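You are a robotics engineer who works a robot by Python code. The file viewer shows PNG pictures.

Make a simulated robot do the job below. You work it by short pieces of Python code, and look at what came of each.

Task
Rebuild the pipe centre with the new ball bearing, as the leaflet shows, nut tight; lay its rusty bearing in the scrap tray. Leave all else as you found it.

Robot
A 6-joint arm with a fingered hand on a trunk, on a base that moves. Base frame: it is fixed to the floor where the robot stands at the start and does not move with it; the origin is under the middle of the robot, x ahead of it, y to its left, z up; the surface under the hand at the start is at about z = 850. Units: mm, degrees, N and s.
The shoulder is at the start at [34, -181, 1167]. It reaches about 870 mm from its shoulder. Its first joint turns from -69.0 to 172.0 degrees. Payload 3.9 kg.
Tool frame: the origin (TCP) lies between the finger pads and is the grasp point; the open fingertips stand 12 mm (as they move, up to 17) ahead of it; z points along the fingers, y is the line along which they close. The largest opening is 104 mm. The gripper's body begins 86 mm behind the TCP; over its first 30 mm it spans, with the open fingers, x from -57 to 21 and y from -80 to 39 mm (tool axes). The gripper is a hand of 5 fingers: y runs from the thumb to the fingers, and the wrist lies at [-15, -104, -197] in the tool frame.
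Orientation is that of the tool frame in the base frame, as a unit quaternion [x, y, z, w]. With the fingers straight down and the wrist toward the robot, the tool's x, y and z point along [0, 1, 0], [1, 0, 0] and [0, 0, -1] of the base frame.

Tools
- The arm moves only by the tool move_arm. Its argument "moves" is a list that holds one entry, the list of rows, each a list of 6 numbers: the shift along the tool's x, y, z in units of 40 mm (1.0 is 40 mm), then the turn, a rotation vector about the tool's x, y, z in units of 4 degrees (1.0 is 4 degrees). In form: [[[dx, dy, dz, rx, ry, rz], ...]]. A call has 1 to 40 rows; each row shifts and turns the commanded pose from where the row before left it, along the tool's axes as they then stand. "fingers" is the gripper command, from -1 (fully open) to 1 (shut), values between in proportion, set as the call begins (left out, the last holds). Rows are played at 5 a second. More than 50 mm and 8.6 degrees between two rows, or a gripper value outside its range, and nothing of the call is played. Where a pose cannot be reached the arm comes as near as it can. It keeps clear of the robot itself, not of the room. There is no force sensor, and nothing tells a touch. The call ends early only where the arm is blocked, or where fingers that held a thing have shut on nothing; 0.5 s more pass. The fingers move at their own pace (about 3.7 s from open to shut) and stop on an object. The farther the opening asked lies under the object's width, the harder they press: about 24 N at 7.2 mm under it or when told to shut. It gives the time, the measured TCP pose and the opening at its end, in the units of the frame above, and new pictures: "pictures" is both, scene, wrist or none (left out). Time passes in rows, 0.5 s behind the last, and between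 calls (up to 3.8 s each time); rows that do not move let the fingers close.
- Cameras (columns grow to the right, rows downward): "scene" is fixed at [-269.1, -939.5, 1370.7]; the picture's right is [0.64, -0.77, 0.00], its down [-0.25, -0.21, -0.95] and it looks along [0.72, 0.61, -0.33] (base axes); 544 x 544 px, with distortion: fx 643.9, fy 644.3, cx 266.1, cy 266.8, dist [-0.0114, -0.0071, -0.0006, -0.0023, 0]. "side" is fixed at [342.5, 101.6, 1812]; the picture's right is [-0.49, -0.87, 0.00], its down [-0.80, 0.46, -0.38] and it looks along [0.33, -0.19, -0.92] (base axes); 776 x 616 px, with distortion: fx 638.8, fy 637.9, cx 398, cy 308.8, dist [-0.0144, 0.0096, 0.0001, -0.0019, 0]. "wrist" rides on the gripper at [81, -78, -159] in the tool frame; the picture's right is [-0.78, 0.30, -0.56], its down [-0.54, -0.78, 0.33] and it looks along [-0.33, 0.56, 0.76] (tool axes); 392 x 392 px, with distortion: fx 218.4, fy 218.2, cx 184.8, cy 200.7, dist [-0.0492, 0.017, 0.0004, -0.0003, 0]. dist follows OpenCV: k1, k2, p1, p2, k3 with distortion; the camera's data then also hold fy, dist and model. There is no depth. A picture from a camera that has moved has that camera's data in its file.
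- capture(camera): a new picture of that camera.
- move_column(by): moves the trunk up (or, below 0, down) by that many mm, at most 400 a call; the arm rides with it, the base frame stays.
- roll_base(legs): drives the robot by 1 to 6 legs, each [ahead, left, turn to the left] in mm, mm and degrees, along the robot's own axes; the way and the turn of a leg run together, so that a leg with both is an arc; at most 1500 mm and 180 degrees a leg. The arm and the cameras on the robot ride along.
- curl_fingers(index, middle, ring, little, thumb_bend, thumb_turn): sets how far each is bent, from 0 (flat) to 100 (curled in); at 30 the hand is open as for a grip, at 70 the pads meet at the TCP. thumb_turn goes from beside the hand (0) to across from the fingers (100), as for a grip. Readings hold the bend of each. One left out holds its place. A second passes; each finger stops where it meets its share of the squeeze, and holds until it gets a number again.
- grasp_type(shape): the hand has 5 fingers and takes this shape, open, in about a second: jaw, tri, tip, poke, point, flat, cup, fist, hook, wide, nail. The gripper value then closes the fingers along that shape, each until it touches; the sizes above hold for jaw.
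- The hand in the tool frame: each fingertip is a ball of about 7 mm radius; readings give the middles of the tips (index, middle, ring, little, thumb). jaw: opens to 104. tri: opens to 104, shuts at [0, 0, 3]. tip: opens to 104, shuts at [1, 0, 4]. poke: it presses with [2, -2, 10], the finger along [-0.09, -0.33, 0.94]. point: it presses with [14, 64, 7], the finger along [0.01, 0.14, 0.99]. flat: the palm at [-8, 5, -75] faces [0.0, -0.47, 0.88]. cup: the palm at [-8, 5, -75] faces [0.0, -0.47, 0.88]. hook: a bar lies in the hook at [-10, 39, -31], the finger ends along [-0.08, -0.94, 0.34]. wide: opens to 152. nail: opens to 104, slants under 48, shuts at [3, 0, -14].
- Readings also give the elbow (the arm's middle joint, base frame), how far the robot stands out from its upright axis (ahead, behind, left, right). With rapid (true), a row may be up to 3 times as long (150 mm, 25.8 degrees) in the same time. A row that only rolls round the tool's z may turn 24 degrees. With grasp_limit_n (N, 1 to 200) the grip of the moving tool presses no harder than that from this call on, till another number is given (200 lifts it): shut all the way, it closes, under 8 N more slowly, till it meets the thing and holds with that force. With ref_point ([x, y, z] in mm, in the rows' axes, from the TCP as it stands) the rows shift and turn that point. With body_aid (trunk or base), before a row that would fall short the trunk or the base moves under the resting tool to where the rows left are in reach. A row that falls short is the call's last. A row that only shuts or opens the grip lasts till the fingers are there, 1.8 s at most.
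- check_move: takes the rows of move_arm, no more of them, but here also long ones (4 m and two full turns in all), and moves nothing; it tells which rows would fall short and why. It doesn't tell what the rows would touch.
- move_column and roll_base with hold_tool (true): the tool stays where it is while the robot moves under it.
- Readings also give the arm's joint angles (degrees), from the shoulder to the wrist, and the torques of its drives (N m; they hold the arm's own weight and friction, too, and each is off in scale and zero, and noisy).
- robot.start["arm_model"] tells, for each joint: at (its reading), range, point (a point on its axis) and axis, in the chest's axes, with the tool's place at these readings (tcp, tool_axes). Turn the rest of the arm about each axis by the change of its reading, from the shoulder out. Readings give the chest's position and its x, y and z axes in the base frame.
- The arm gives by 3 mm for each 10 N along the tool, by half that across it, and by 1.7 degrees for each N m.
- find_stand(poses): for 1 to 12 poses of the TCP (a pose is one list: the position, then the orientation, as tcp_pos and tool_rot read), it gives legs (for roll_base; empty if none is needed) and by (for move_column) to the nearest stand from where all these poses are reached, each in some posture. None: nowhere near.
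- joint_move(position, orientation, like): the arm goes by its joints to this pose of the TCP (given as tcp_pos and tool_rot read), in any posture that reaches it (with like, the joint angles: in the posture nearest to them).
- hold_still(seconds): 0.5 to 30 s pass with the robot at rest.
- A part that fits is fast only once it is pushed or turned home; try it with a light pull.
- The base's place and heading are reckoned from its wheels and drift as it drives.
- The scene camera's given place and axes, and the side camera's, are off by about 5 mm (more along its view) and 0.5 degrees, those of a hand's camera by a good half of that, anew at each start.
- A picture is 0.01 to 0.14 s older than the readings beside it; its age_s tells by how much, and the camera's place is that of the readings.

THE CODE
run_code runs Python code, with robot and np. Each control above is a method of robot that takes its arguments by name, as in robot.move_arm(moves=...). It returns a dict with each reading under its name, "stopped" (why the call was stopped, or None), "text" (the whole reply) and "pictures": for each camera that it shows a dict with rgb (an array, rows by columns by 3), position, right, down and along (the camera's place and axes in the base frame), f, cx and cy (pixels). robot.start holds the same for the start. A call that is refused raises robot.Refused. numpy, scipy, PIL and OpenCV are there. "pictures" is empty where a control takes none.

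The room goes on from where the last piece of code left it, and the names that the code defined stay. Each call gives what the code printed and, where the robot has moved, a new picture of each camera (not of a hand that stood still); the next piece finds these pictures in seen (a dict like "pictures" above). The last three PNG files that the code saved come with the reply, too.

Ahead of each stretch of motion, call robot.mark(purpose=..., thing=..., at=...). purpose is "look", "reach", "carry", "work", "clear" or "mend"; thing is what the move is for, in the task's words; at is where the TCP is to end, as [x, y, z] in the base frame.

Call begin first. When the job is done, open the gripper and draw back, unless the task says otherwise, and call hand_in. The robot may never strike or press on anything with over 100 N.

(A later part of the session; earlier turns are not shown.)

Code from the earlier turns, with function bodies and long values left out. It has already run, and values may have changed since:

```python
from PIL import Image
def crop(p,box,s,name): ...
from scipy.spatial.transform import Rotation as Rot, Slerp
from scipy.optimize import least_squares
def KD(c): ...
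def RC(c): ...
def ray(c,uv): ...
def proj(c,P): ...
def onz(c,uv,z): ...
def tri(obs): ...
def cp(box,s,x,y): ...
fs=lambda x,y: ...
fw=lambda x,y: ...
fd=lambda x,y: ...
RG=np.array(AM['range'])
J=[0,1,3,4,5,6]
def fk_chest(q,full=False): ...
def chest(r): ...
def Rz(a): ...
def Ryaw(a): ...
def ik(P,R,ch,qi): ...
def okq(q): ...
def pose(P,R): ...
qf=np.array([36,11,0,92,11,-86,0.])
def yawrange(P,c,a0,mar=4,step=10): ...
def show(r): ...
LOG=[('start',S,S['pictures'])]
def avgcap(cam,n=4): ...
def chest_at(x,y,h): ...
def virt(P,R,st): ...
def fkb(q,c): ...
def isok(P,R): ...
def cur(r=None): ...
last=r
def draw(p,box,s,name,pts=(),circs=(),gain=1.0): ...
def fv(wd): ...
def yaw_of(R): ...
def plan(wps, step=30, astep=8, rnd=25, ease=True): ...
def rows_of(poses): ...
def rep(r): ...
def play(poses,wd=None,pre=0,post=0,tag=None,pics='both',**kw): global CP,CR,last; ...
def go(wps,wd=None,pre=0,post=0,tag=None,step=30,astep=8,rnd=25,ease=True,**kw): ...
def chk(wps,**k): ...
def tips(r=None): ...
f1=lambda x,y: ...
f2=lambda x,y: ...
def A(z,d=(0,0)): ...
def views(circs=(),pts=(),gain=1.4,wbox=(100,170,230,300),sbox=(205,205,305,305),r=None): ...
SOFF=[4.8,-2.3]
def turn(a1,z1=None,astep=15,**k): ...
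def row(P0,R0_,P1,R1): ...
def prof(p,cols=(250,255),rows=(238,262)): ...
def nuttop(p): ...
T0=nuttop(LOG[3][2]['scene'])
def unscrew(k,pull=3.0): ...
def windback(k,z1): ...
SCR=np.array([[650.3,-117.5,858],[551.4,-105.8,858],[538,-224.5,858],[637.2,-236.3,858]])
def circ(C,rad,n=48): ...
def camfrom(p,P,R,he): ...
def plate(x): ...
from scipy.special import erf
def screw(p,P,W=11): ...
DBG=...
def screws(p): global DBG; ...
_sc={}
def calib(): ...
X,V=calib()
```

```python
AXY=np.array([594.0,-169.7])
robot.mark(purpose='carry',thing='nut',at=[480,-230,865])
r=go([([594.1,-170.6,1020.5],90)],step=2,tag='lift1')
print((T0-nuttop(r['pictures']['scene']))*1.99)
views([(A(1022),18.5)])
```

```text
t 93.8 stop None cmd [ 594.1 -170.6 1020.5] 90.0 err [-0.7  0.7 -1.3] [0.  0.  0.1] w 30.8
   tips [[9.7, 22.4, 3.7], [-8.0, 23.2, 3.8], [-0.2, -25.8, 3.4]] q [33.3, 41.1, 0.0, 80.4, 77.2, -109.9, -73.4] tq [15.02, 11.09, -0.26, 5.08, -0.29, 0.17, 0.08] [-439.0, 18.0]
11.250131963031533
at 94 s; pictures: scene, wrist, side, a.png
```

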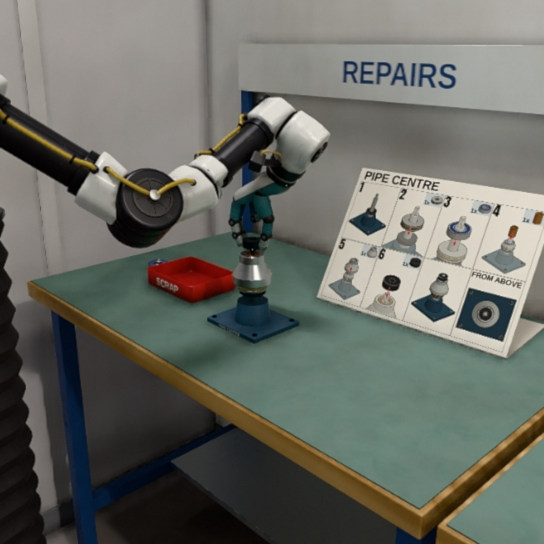

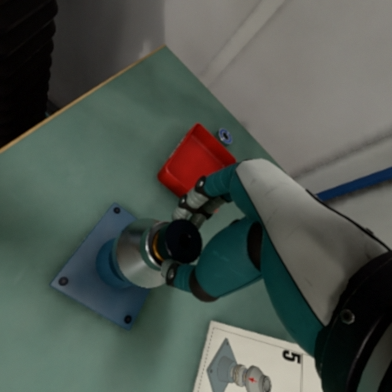

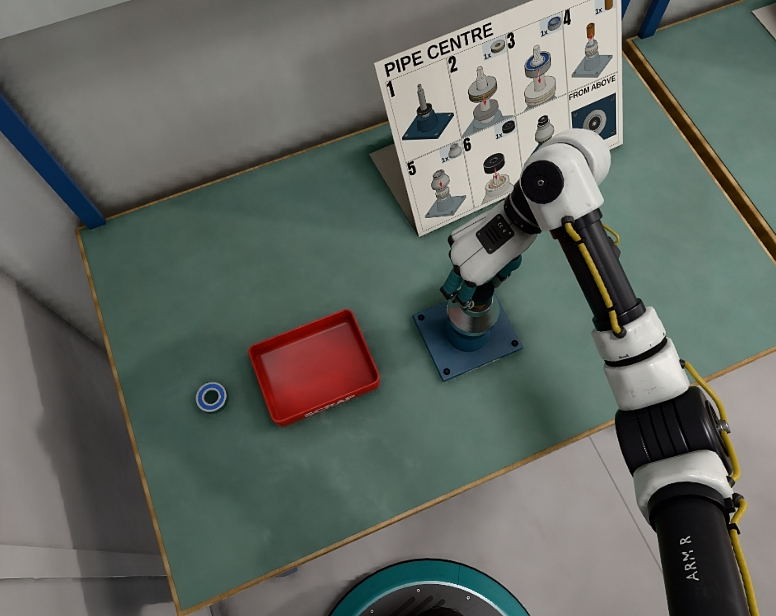

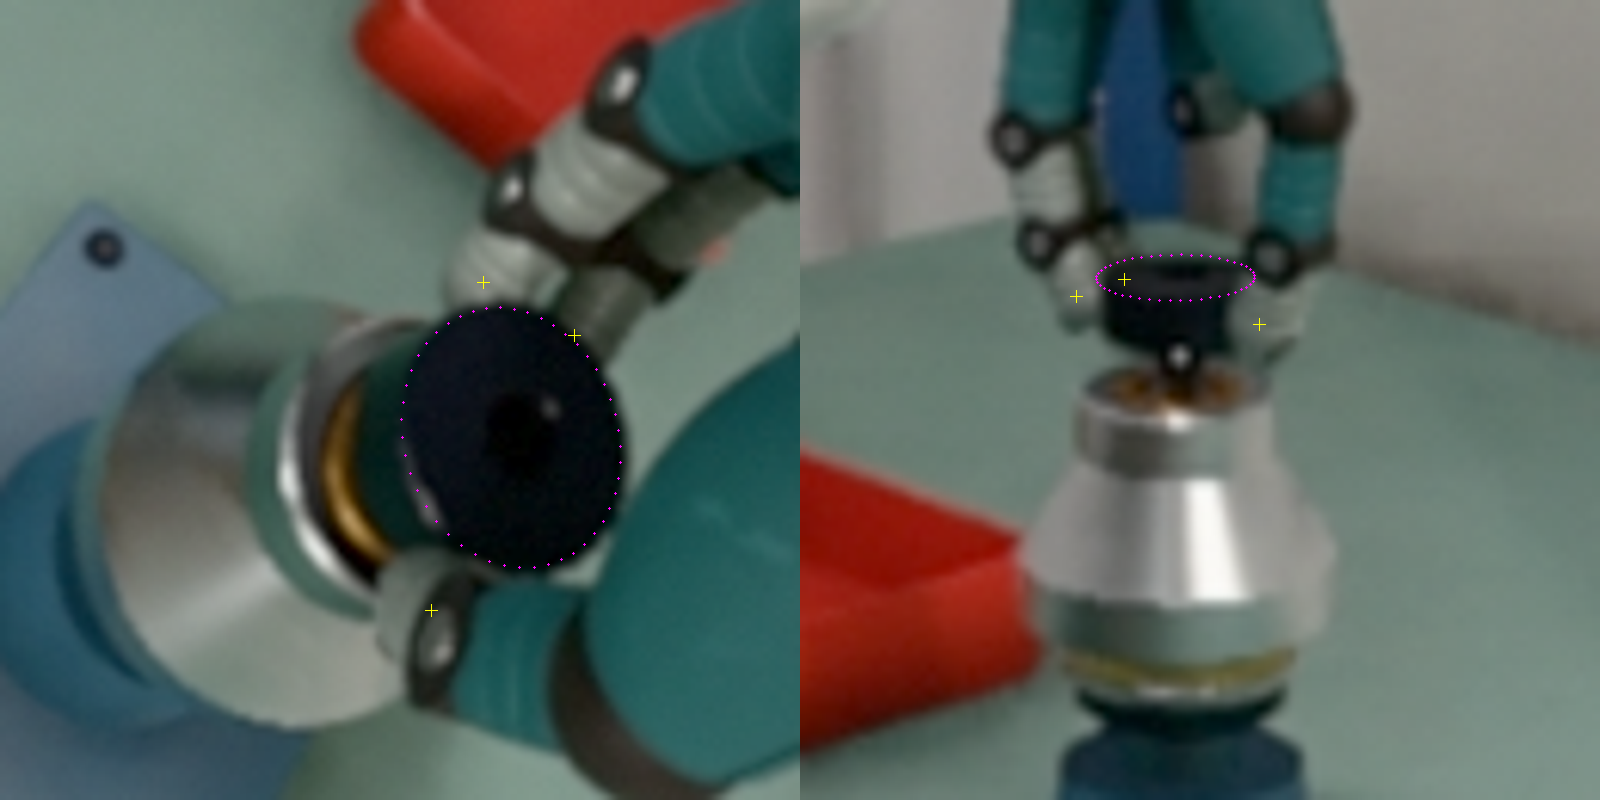

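```python
print((T0-nuttop(seen['scene']))*1.99)
LOG.append(('lift1s',last,dict(seen)))
ch2=chest(last)
for P in[(490,-50),(500,40),(510,120),(470,-130),(560,-310),(650,-310),(480,-280)]:
    for a in(0,30):
        print(P,a,[ik([*P,z],Ryaw(a),ch2,qf)[0].round(0)[J] for z in(865,960,1050)])
for a in(-40,-20,0,20,45,70):
    print('sp',a,[ik(A(z),Ryaw(a),ch2,qf)[0].round(0)[J] for z in(945,1020,1080)])
```

```text
11.23748903432127
(490, -50) 0 [array([-12.,   6., 117.,  -1., -68.,  11.]), array([ -7.,   9., 131.,   2., -87.,  12.]), array([   4.,   11.,  140.,    5., -107.,   14.])]
(490, -50) 30 [array([-12.,  21., 117.,  29., -67., -13.]), array([-10.,  31., 131.,  34., -78.,  -0.]), array([ -5.,  48., 140.,  46., -82.,  16.])]
(500, 40) 0 [array([ -7., -15., 112., -17., -67.,   2.]), array([ -1., -20., 124., -21., -84.,  -5.]), array([  11.,  -24.,  131.,  -27., -102.,  -11.])]
(500, 40) 30 [array([ -6.,  -3., 115.,  12., -75., -23.]), array([  1.,  -4., 127.,  10., -93., -19.]), array([  12.,   -4.,  135.,   10., -112.,  -16.])]
(510, 120) 0 [array([ -4., -30., 104., -31., -60.,   1.]), array([  1., -38., 116., -36., -74.,  -9.]), array([ 11., -45., 122., -44., -86., -15.])]
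(510, 120) 30 [array([ -2., -19., 109.,  -3., -73., -29.]), array([  5., -25., 120.,  -9., -90., -31.]), array([  15.,  -30.,  126.,  -15., -106.,  -32.])]
(470, -130) 0 [array([-22.,  29., 118.,  12., -59.,  25.]), array([-27.,  50., 133.,  19., -65.,  44.]), array([-21.,  67., 142.,  28., -75.,  58.])]
(470, -130) 30 [array([-23.,  44., 117.,  43., -49.,  -5.]), array([-38.,  79., 127.,  37., -33.,  32.]), array([-19.,  79., 134.,  54., -54.,  27.])]
(560, -310) 0 [array([ -8.,  51.,  87.,  46., -44.,   8.]), array([-25.,  77., 101.,  52., -34.,  33.]), array([-15.,  86., 102.,  66., -45.,  28.])]
(560, -310) 30 [array([-85., 123.,  76.,  75.,  33.,  30.]), array([ -9.,  72.,  90.,  90., -48., -31.]), array([-18.,  96.,  91., 116., -39., -33.])]
(650, -310) 0 [array([ 19.,  38.,  64.,  42., -52., -10.]), array([ 17.,  47.,  79.,  45., -62.,  -0.]), array([ 20.,  54.,  87.,  50., -72.,   6.])]
(650, -310) 30 [array([ 36.,  40.,  40.,  63., -63., -61.]), array([ 29.,  47.,  64.,  66., -72., -43.]), array([ 31.,  53.,  73.,  68., -80., -35.])]
(480, -280) 0 [array([-36.,  64., 103.,  29., -28.,  42.]), array([-40.,  81., 108.,  29., -31.,  60.]), array([-17.,  82., 114.,  54., -56.,  41.])]
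(480, -280) 30 [array([-31.,  72.,  98.,  87., -26., -28.]), array([-45., 106.,  90., 161., -19., -72.]), array([-20.,  96.,  94., 118., -43., -33.])]
sp -40 [array([ 10.,  18., 101.,  -9., -86.,  47.]), array([ 16.,  21., 109.,  -6., -99.,  44.]), array([  23.,   23.,  112.,   -4., -108.,   42.])]
sp -20 [array([  6.,  26., 106.,   7., -79.,  34.]), array([ 11.,  31., 114.,  13., -91.,  35.]), array([  17.,   35.,  118.,   17., -100.,   36.])]
sp 0 [array([  3.,  35., 107.,  26., -71.,  18.]), array([  6.,  43., 114.,  32., -80.,  24.]), array([ 11.,  49., 119.,  39., -86.,  28.])]
sp 20 [array([  3.,  42., 104.,  45., -67.,  -3.]), array([  5.,  52., 111.,  52., -71.,   5.]), array([  9.,  59., 115.,  58., -75.,  10.])]
sp 45 [array([ 10.,  45.,  96.,  66., -72., -34.]), array([ 12.,  53., 103.,  72., -76., -26.]), array([ 16.,  58., 106.,  77., -80., -21.])]
sp 70 [array([ 21.,  41.,  83.,  74., -89., -63.]), array([ 24.,  47.,  90.,  79., -94., -54.]), array([ 29.,  51.,  93.,  83., -98., -48.])]
at 94 s; pictures: none, as the robot has not moved
```

```python
def sim(poses,v=True):
    q=np.array(last['joint angles']);c=chest(last);Q=[];E=0
    for P,R in poses: q,e=ik(P,R,c,q);Q.append(q[J]);E=max(E,e)
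    Q=np.array(Q);mx=np.abs(np.diff(np.vstack([np.array(last['joint angles'])[J],Q]),axis=0)).max()
    ok=E<.5 and (Q.min(0)>=RG[J,0]).all() and (Q.max(0)<=RG[J,1]).all()
    if v:print('n',len(poses),'min',Q.min(0).round(0),'max',Q.max(0).round(0),'step',round(mx,1),'err',round(E,1),ok)
    return ok
NUT=np.array([462,-118.])
ps=plan([([594.1,-170.6,1036],90),([585,-160,1052],40),([490,-118,1010],0),([*NUT,930],0),([*NUT,876],0)],step=[4,25,30,30,20],rnd=[8][0])
if sim(ps):
    robot.mark(purpose='carry',thing='nut',at=[*map(float,NUT),863])
    r=play(ps,tag='nutabove')
    views([([*NUT,850],18.5)],sbox=(150,280,250,380))
```

```text
n 22 min [ -77.   41.   79.  -25. -111.  -74.] max [ 34. 122. 135.  82. -43. 150.] step 20.8 err 0.2 False
at 94 s; pictures: none, as the robot has not moved
```

```python
NUT=np.array([470,-105.])
for wp in ([([594.1,-170.6,1036],90),([585,-145,1050],35),([510,-95,1000],-10),([*NUT,925],-10),([*NUT,876],-10)],
           [([594.1,-170.6,1036],90),([580,-135,1048],35),([500,-95,985],0),([*NUT,920],0),([*NUT,876],0)]):
    ps=plan(wp,step=[4,25,30,30,20],rnd=8);sim(ps)
```

```text
n 23 min [ -18.   17.   79.   -1. -111.  -74.] max [ 34.  55. 131.  81. -68.  30.] step 11.7 err 0.0 True
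n 21 min [ -20.   23.   79.    9. -111.  -74.] max [ 34.  54. 132.  81. -64.  26.] step 11.6 err 0.0 True
at 94 s; pictures: none, as the robot has not moved
```

```python
robot.mark(purpose='carry',thing='nut',at=[*map(float,NUT),863])
r=play(ps,tag='nutabove')
views([([*NUT,850],18.5)],sbox=(140,270,240,370))
```

```text
t 99.3 stop None cmd [ 470. -105.  876.] 0.0 err [-0.6 -0.2  0. ] [0.2 0.2 0. ] w 29.3
   tips [[8.7, 19.7, 3.6], [-8.8, 21.9, 3.5], [-0.9, -25.5, 3.0]] q [-19.8, 22.7, 0.0, 121.6, 8.7, -64.8, 21.4] tq [4.73, 4.97, -0.25, 6.69, -1.05, 0.94, 0.07] [-439.0, 18.0]
at 99 s; pictures: scene, wrist, side, a.png
```

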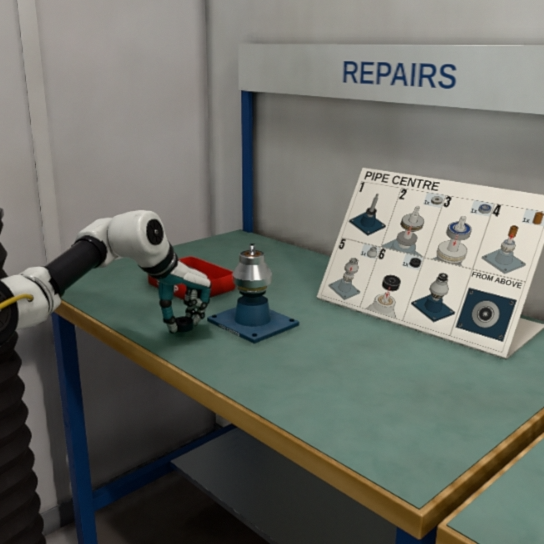

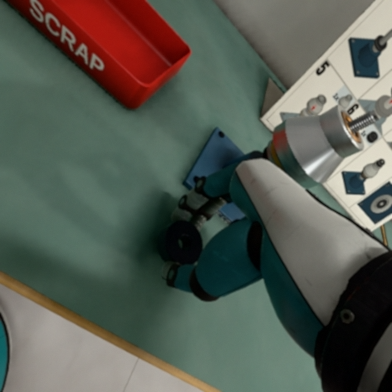

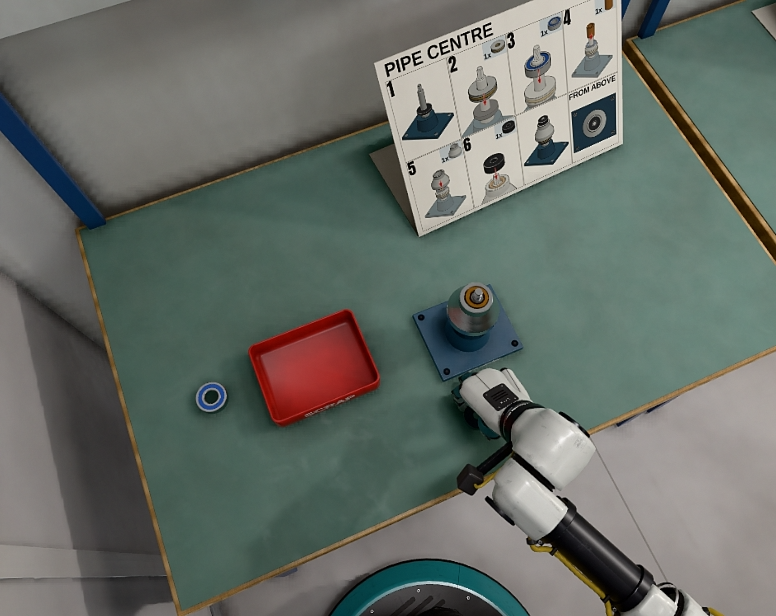

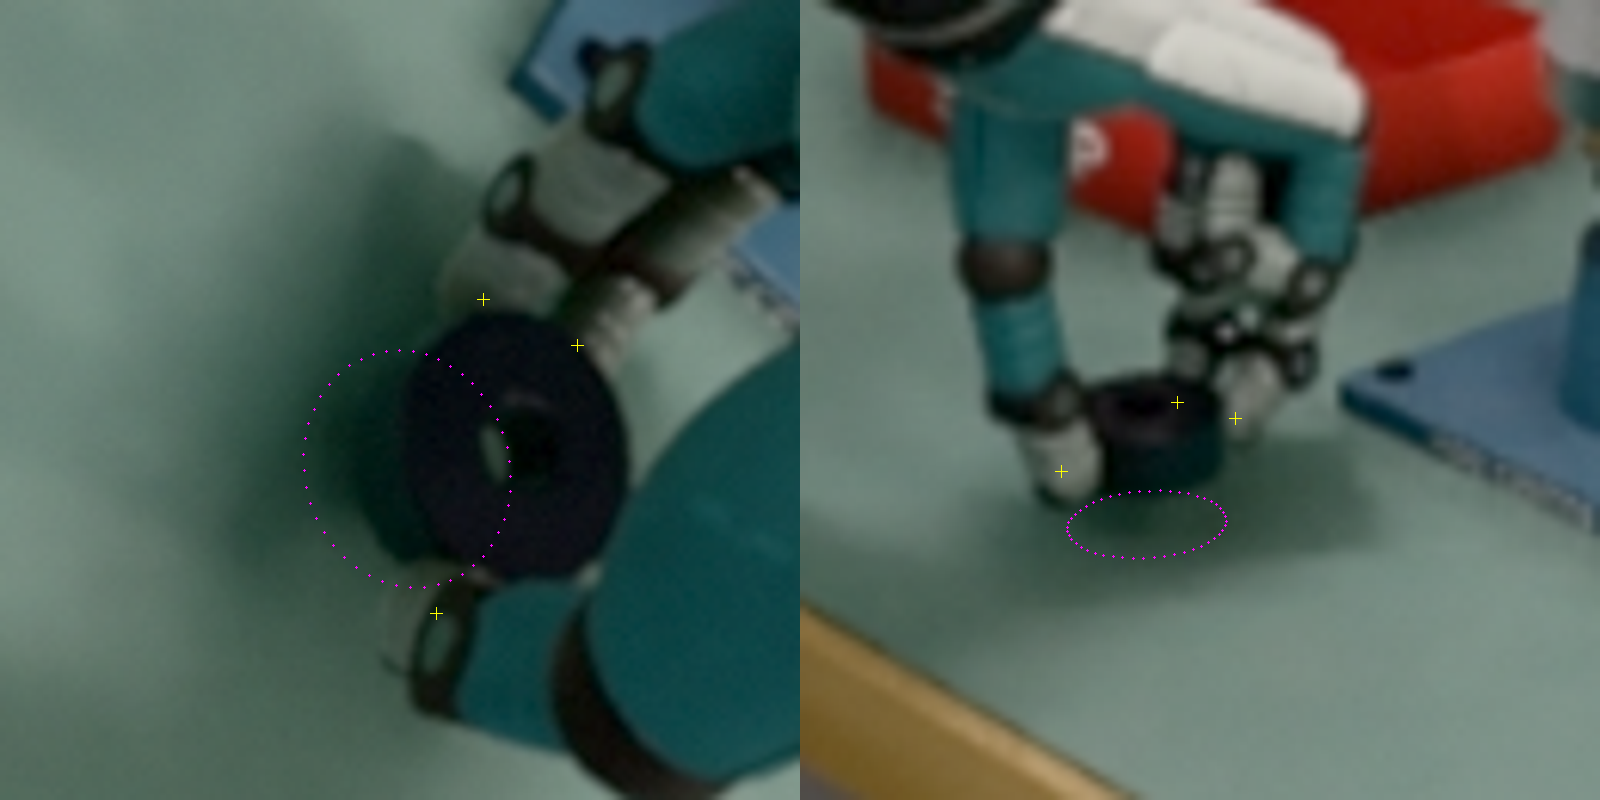

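```python
w3=seen['wrist'];r3=last;sc3=seen['scene'];sd3=seen['side']
r=go([([*NUT,861],0)],step=5,tag='nutdown')
views([([*NUT,850],18.5)],sbox=(140,270,240,370))
cs=[(A(1011),6),(A(993),23.5),(A(978),23.5),(A(949),37.5),(A(937),37.5)]
draw(w3,(250,85,392,205),8,'b.png',circs=cs,gain=1.2)
def SC(p):
    s=dict(p);s['cx']+=SOFF[0];s['cy']+=SOFF[1];return s
SOFF=[5.2,-2.3]
Image.fromarray(np.hstack([draw(SC(sc3),(220,232,290,312),10,None,circs=cs,gain=1.2),draw(sd3,(435,270,515,350),10,None,gain=1.3)])).save('c.png')
```

```text
t 100.3 stop None cmd [ 470. -105.  861.] 0.0 err [0.5 0.7 1.6] [0.2 0.2 0. ] w 29.7
   tips [[8.7, 19.7, 3.6], [-8.4, 21.0, 3.8], [1.1, -25.4, 3.2]] q [-19.7, 21.2, 0.0, 119.2, 8.0, -62.6, 20.2] tq [3.7, 4.19, -0.07, 5.82, -0.72, 0.6, 0.09] [-439.0, 18.0]
at 100 s; pictures: scene, wrist, side, a.png, b.png, c.png
```

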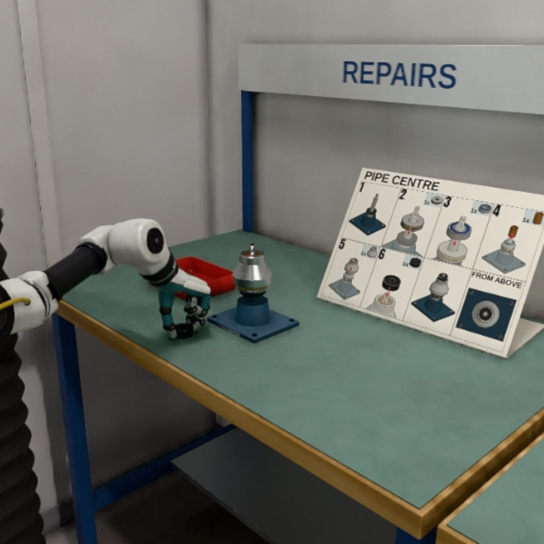

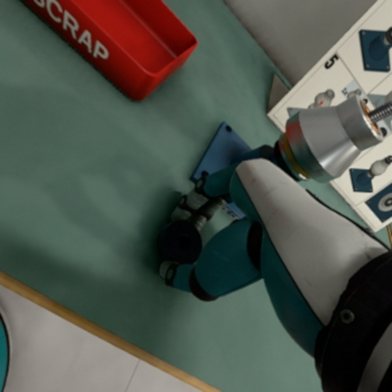

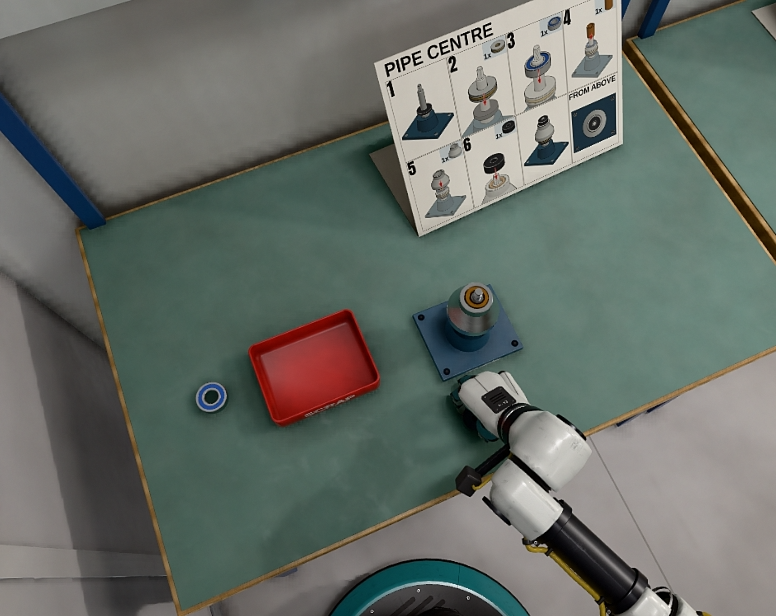

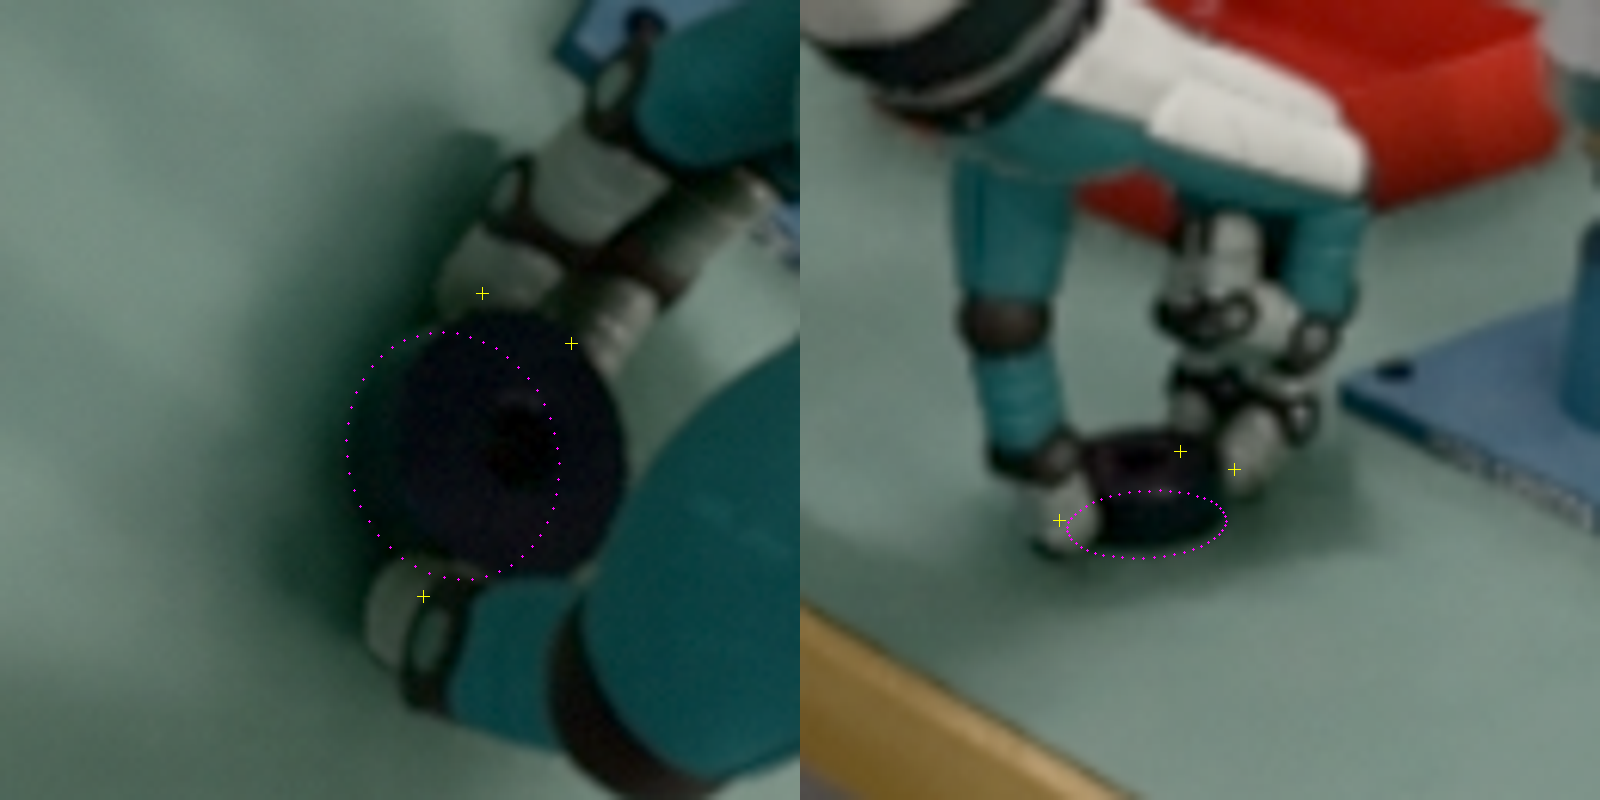

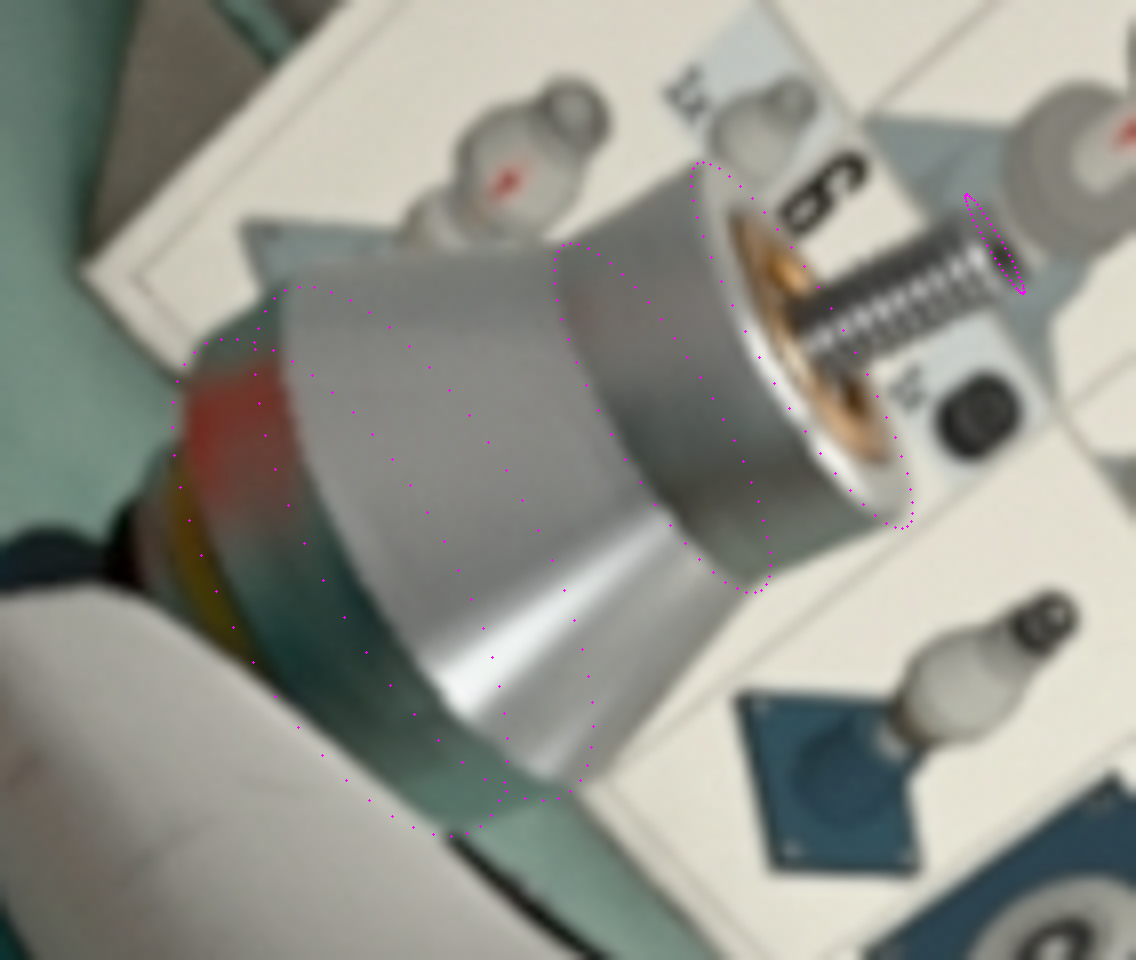

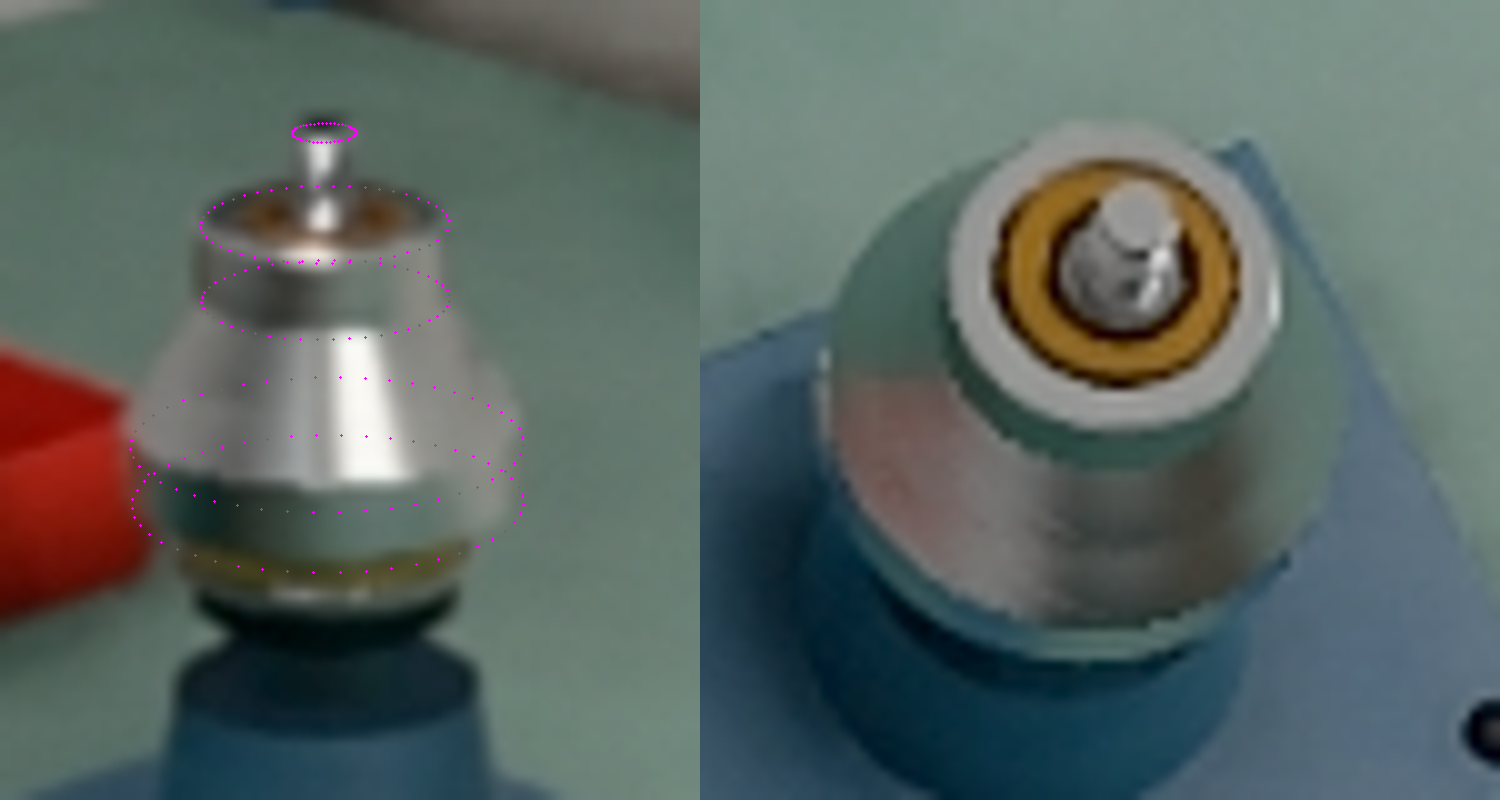

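```python
SOFF=[5.0,-2.6]
robot.mark(purpose='clear',thing='nut',at=[*map(float,NUT),900])
r=play([(np.array([*NUT,862.5]),Ryaw(0))],wd=48,post=1,tag='nutrel',grasp_limit_n=200)
robot.mark(purpose='reach',thing='cone',at=list(map(float,A(990))))
ps=plan([([*NUT,925],0),([505,-112,1020],0),([560,-150,1045],0),(A(1030),0)],step=[25,35,30,20],rnd=30)
if sim(ps): r=play(ps,wd=64,tag='overcone')
views([(A(993.7),23.5),(A(1011.5),4.5)])
draw(LOG[-2][2]['wrist'],(100,170,230,300),6,'b.png',gain=1.8,circs=[([*NUT,866.5],18.5)])
```

```text
t 101.2 stop None cmd [ 470.  -105.   862.5] 0.0 err [0.4 0.8 0.2] [0.2 0.2 0. ] w 47.6
   tips [[9.0, 31.8, 4.4], [-7.6, 30.7, 3.2], [1.0, -34.8, 3.1]] q [-19.8, 21.2, 0.0, 119.3, 7.9, -62.6, 20.2] tq [4.14, 5.62, -0.07, 6.19, -0.84, 0.86, 0.11] [-439.0, 18.0]
n 11 min [-20.  23. 115.   9. -81.  22.] max [  7.  50. 134.  35. -64.  38.] step 5.8 err 0.0 True
t 104.2 stop None cmd [ 594.  -169.7 1030. ] 0.0 err [-0.2 -0.7  0.2] [0.1 0.2 0. ] w 65.7
   tips [[9.1, 38.1, 3.8], [-9.0, 40.0, 4.1], [0.3, -40.1, 2.5]] q [7.2, 43.9, 0.0, 115.7, 33.2, -81.6, 24.7] tq [9.22, 9.69, 0.13, 4.66, -1.0, 0.84, 0.12] [-439.0, 18.0]
at 104 s; pictures: scene, wrist, side, a.png, b.png
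```

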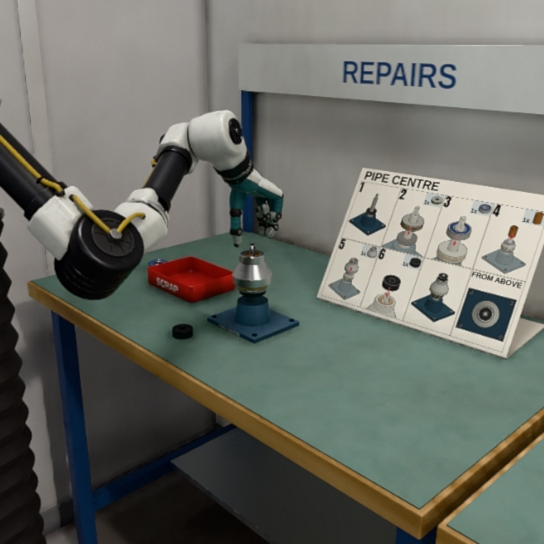

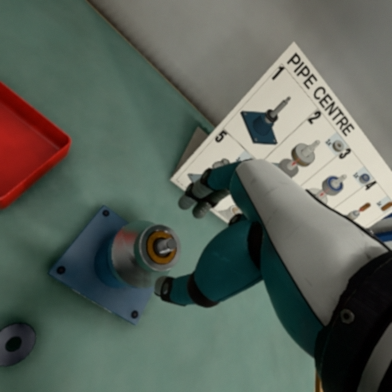

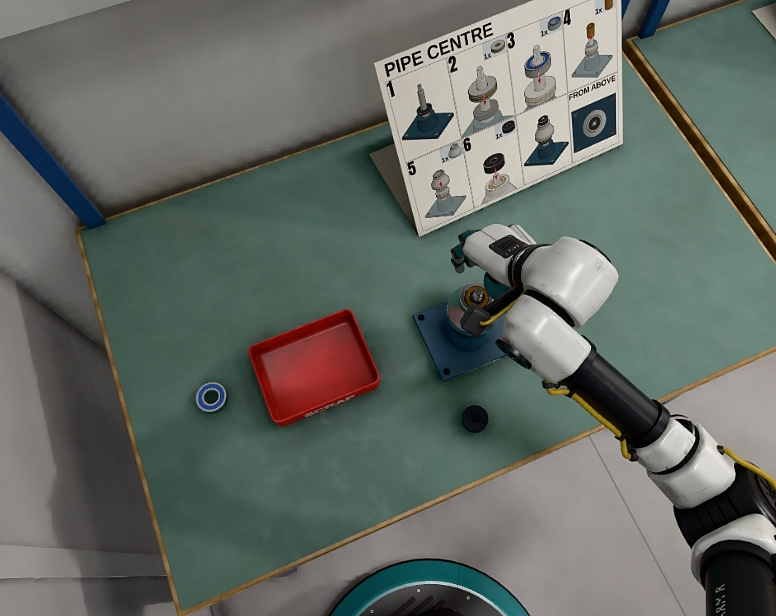

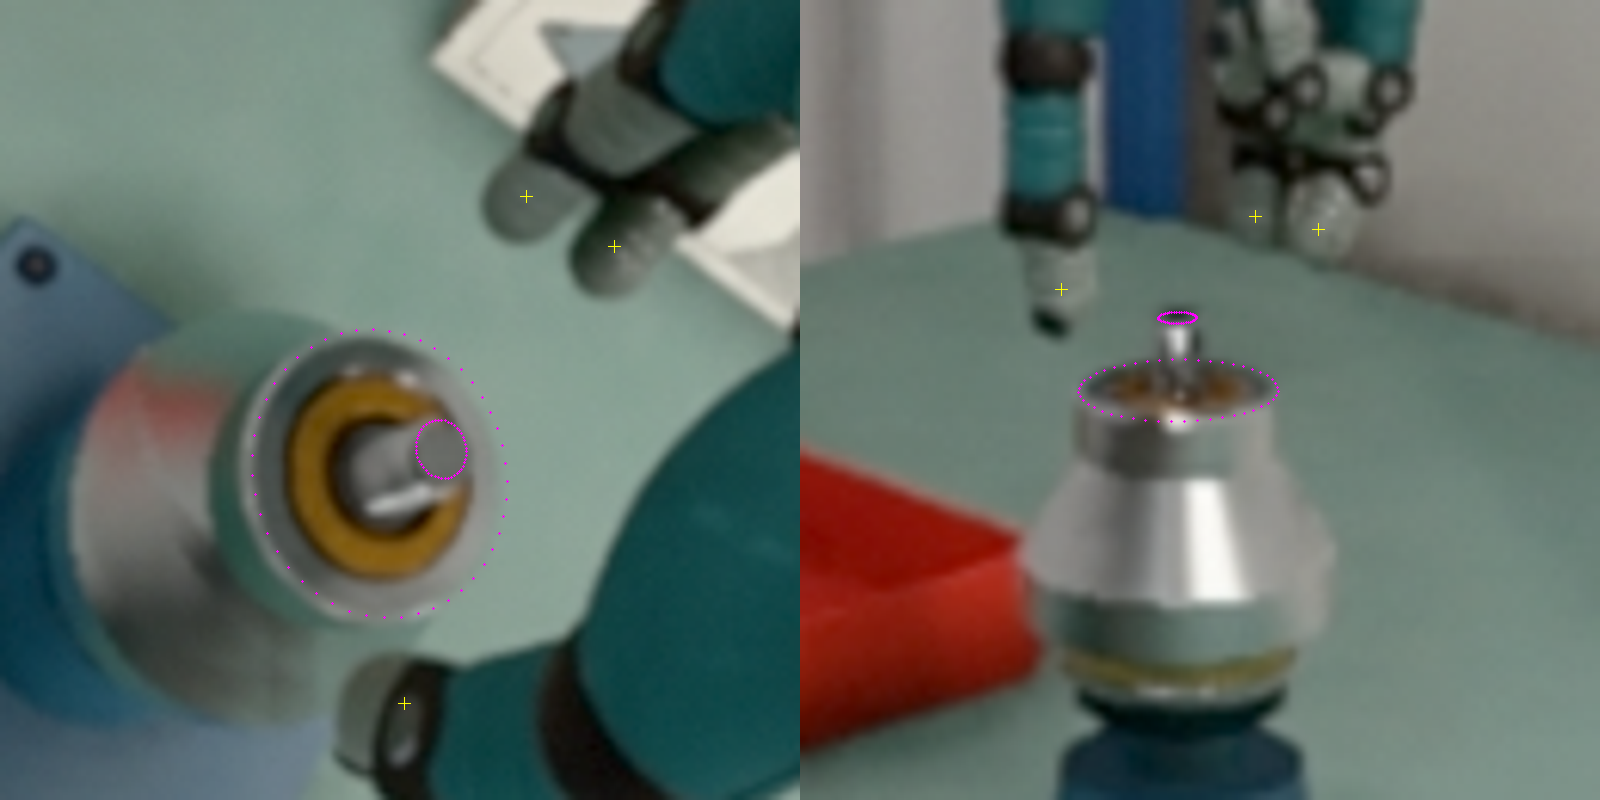

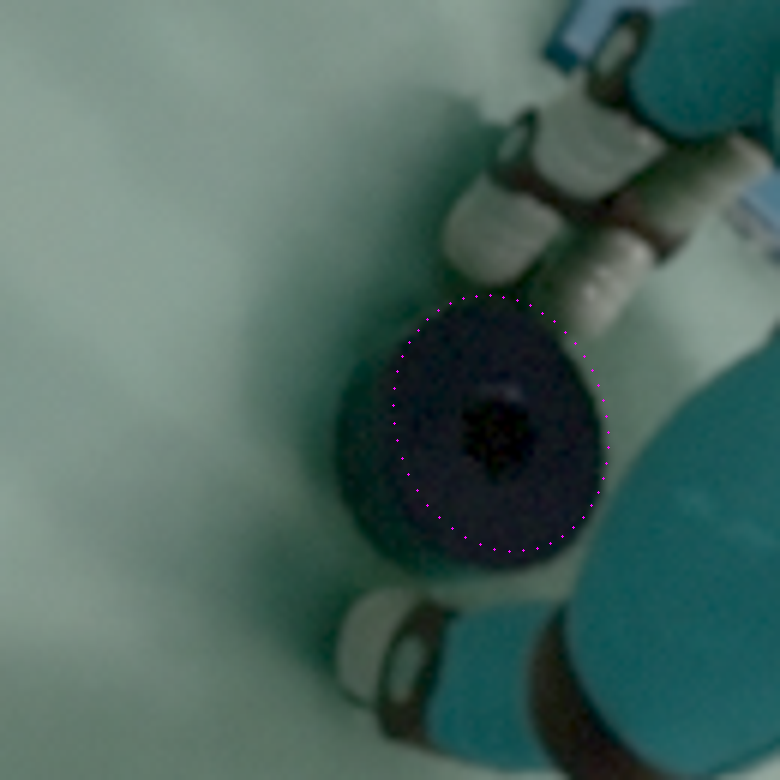

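```python
LOG.append(('overcone_s',last,dict(seen)))
r=go([(A(991,(.5,0)),0)],step=12,tag='atcone')
r=play([],wd=0,post=1,tag='gripcone')
views([(A(993.7),23.5),(A(1011.5),4.5)])
```

```text
t 105.5 stop None cmd [ 594.5 -169.7  991. ] 0.0 err [-0.8 -0.8 -0.6] [0.1 0.2 0. ] w 65.7
   tips [[9.1, 38.1, 3.8], [-9.0, 40.0, 4.1], [0.3, -40.1, 2.5]] q [4.9, 39.8, 0.0, 112.2, 29.5, -77.3, 21.7] tq [8.95, 9.2, 0.09, 5.1, -0.99, 0.84, 0.08] [-439.0, 18.0]
t 107.5 stop None cmd [ 594.5 -169.7  991. ] 0.0 err [-0.6 -0.5 -0.2] [0.2 0.2 0. ] w 36.6
   tips [[9.9, 26.4, 3.6], [-9.2, 24.8, 3.7], [-0.1, -29.3, 2.9]] q [5.1, 39.7, 0.0, 112.1, 29.3, -77.4, 21.6] tq [8.91, 8.59, -0.3, 5.01, -0.72, 0.65, 0.16] [-439.0, 18.0]
at 107 s; pictures: scene, wrist, side, a.png
```

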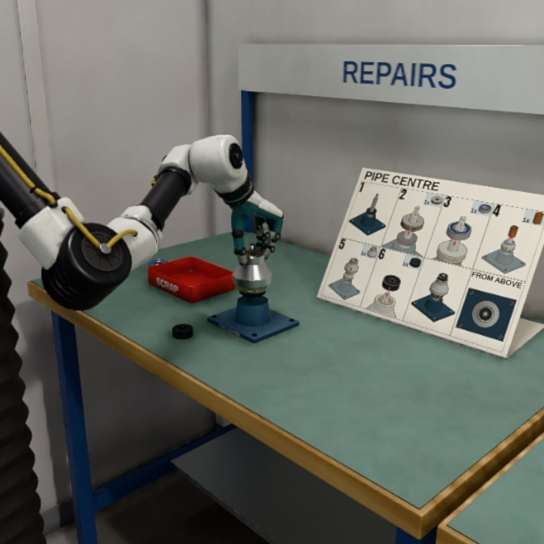

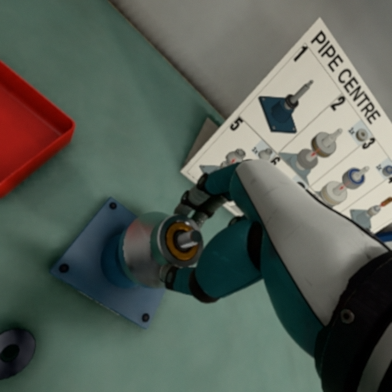

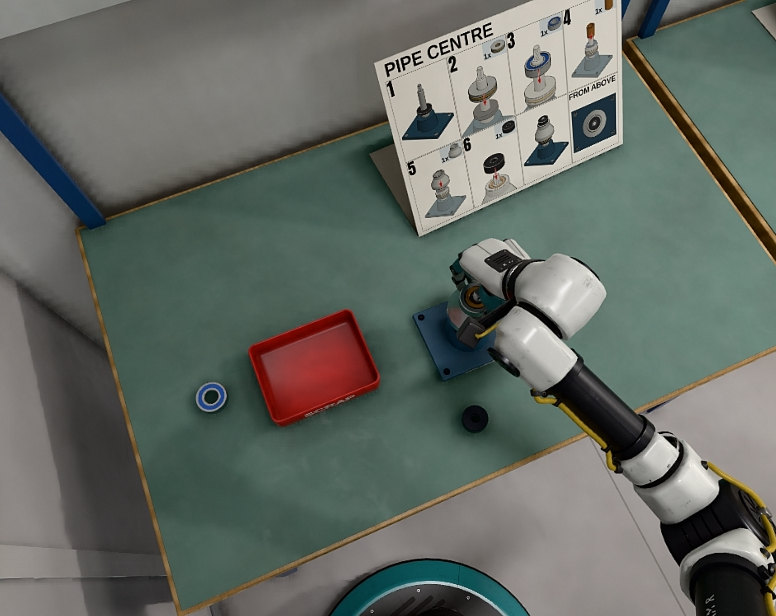

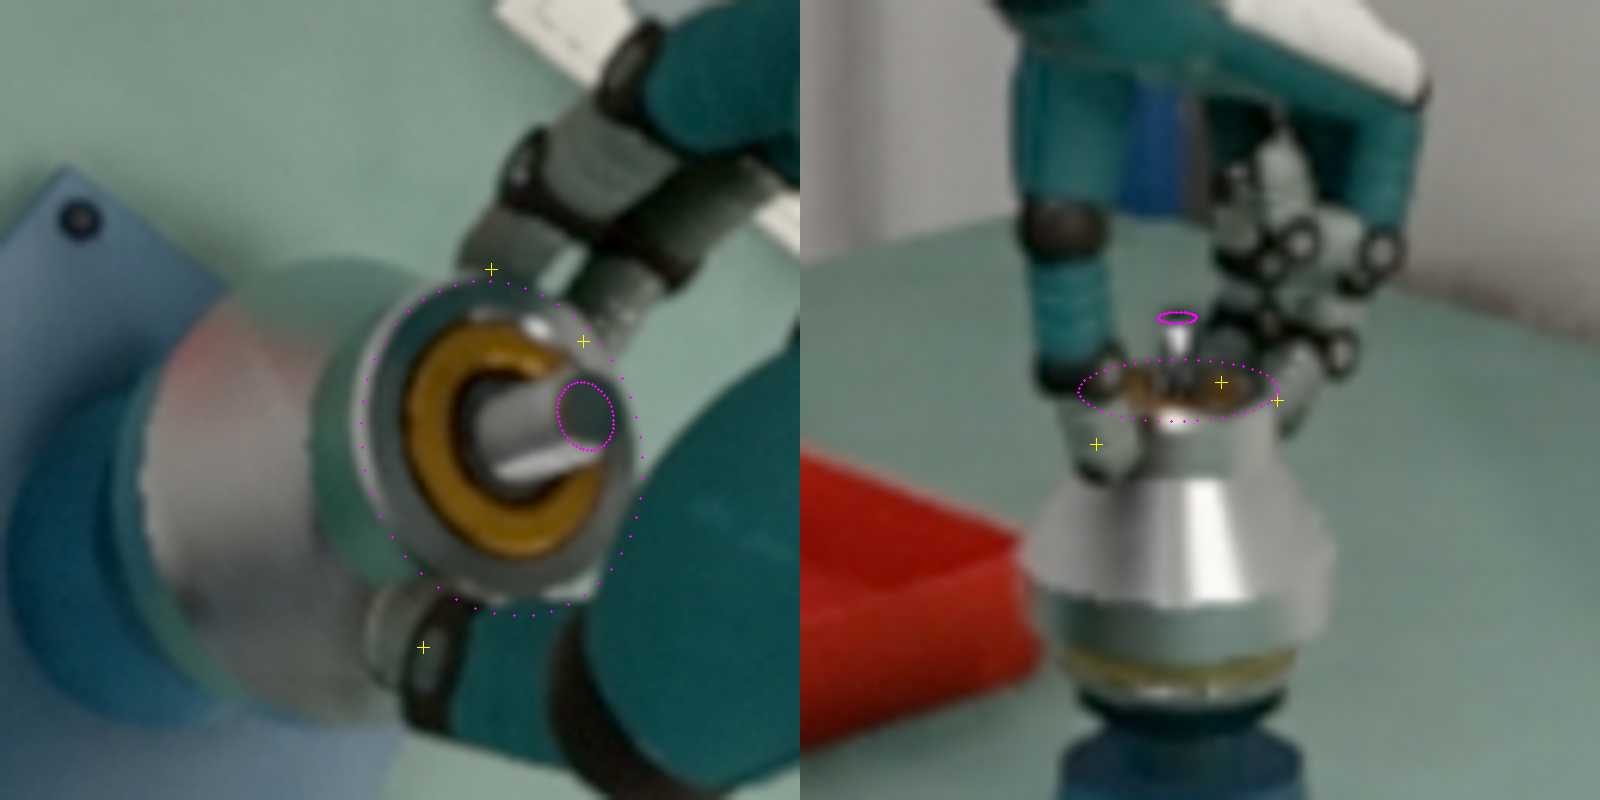

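```python
CONE=np.array([505,35.])
robot.mark(purpose='carry',thing='cone',at=[*map(float,CONE),903])
r=go([(A(1036,(.5,0)),0)],step=6,tag='conehalf')
views([(A(993.7+45),23.5),(A(939+45),37.5)])
```

```text
t 109.8 stop None cmd [ 594.5 -169.7 1036. ] 0.0 err [ 0.7 -1.3 -1.6] [0.1 0.2 0. ] w 34.1
   tips [[8.7, 25.5, 4.5], [-9.1, 24.1, 3.9], [-0.1, -29.3, 2.9]] q [7.8, 44.3, 0.0, 116.2, 33.7, -82.5, 25.0] tq [12.93, 11.85, 0.07, 7.11, -1.67, 1.49, 0.19] [-439.0, 18.0]
at 110 s; pictures: scene, wrist, side, a.png
```

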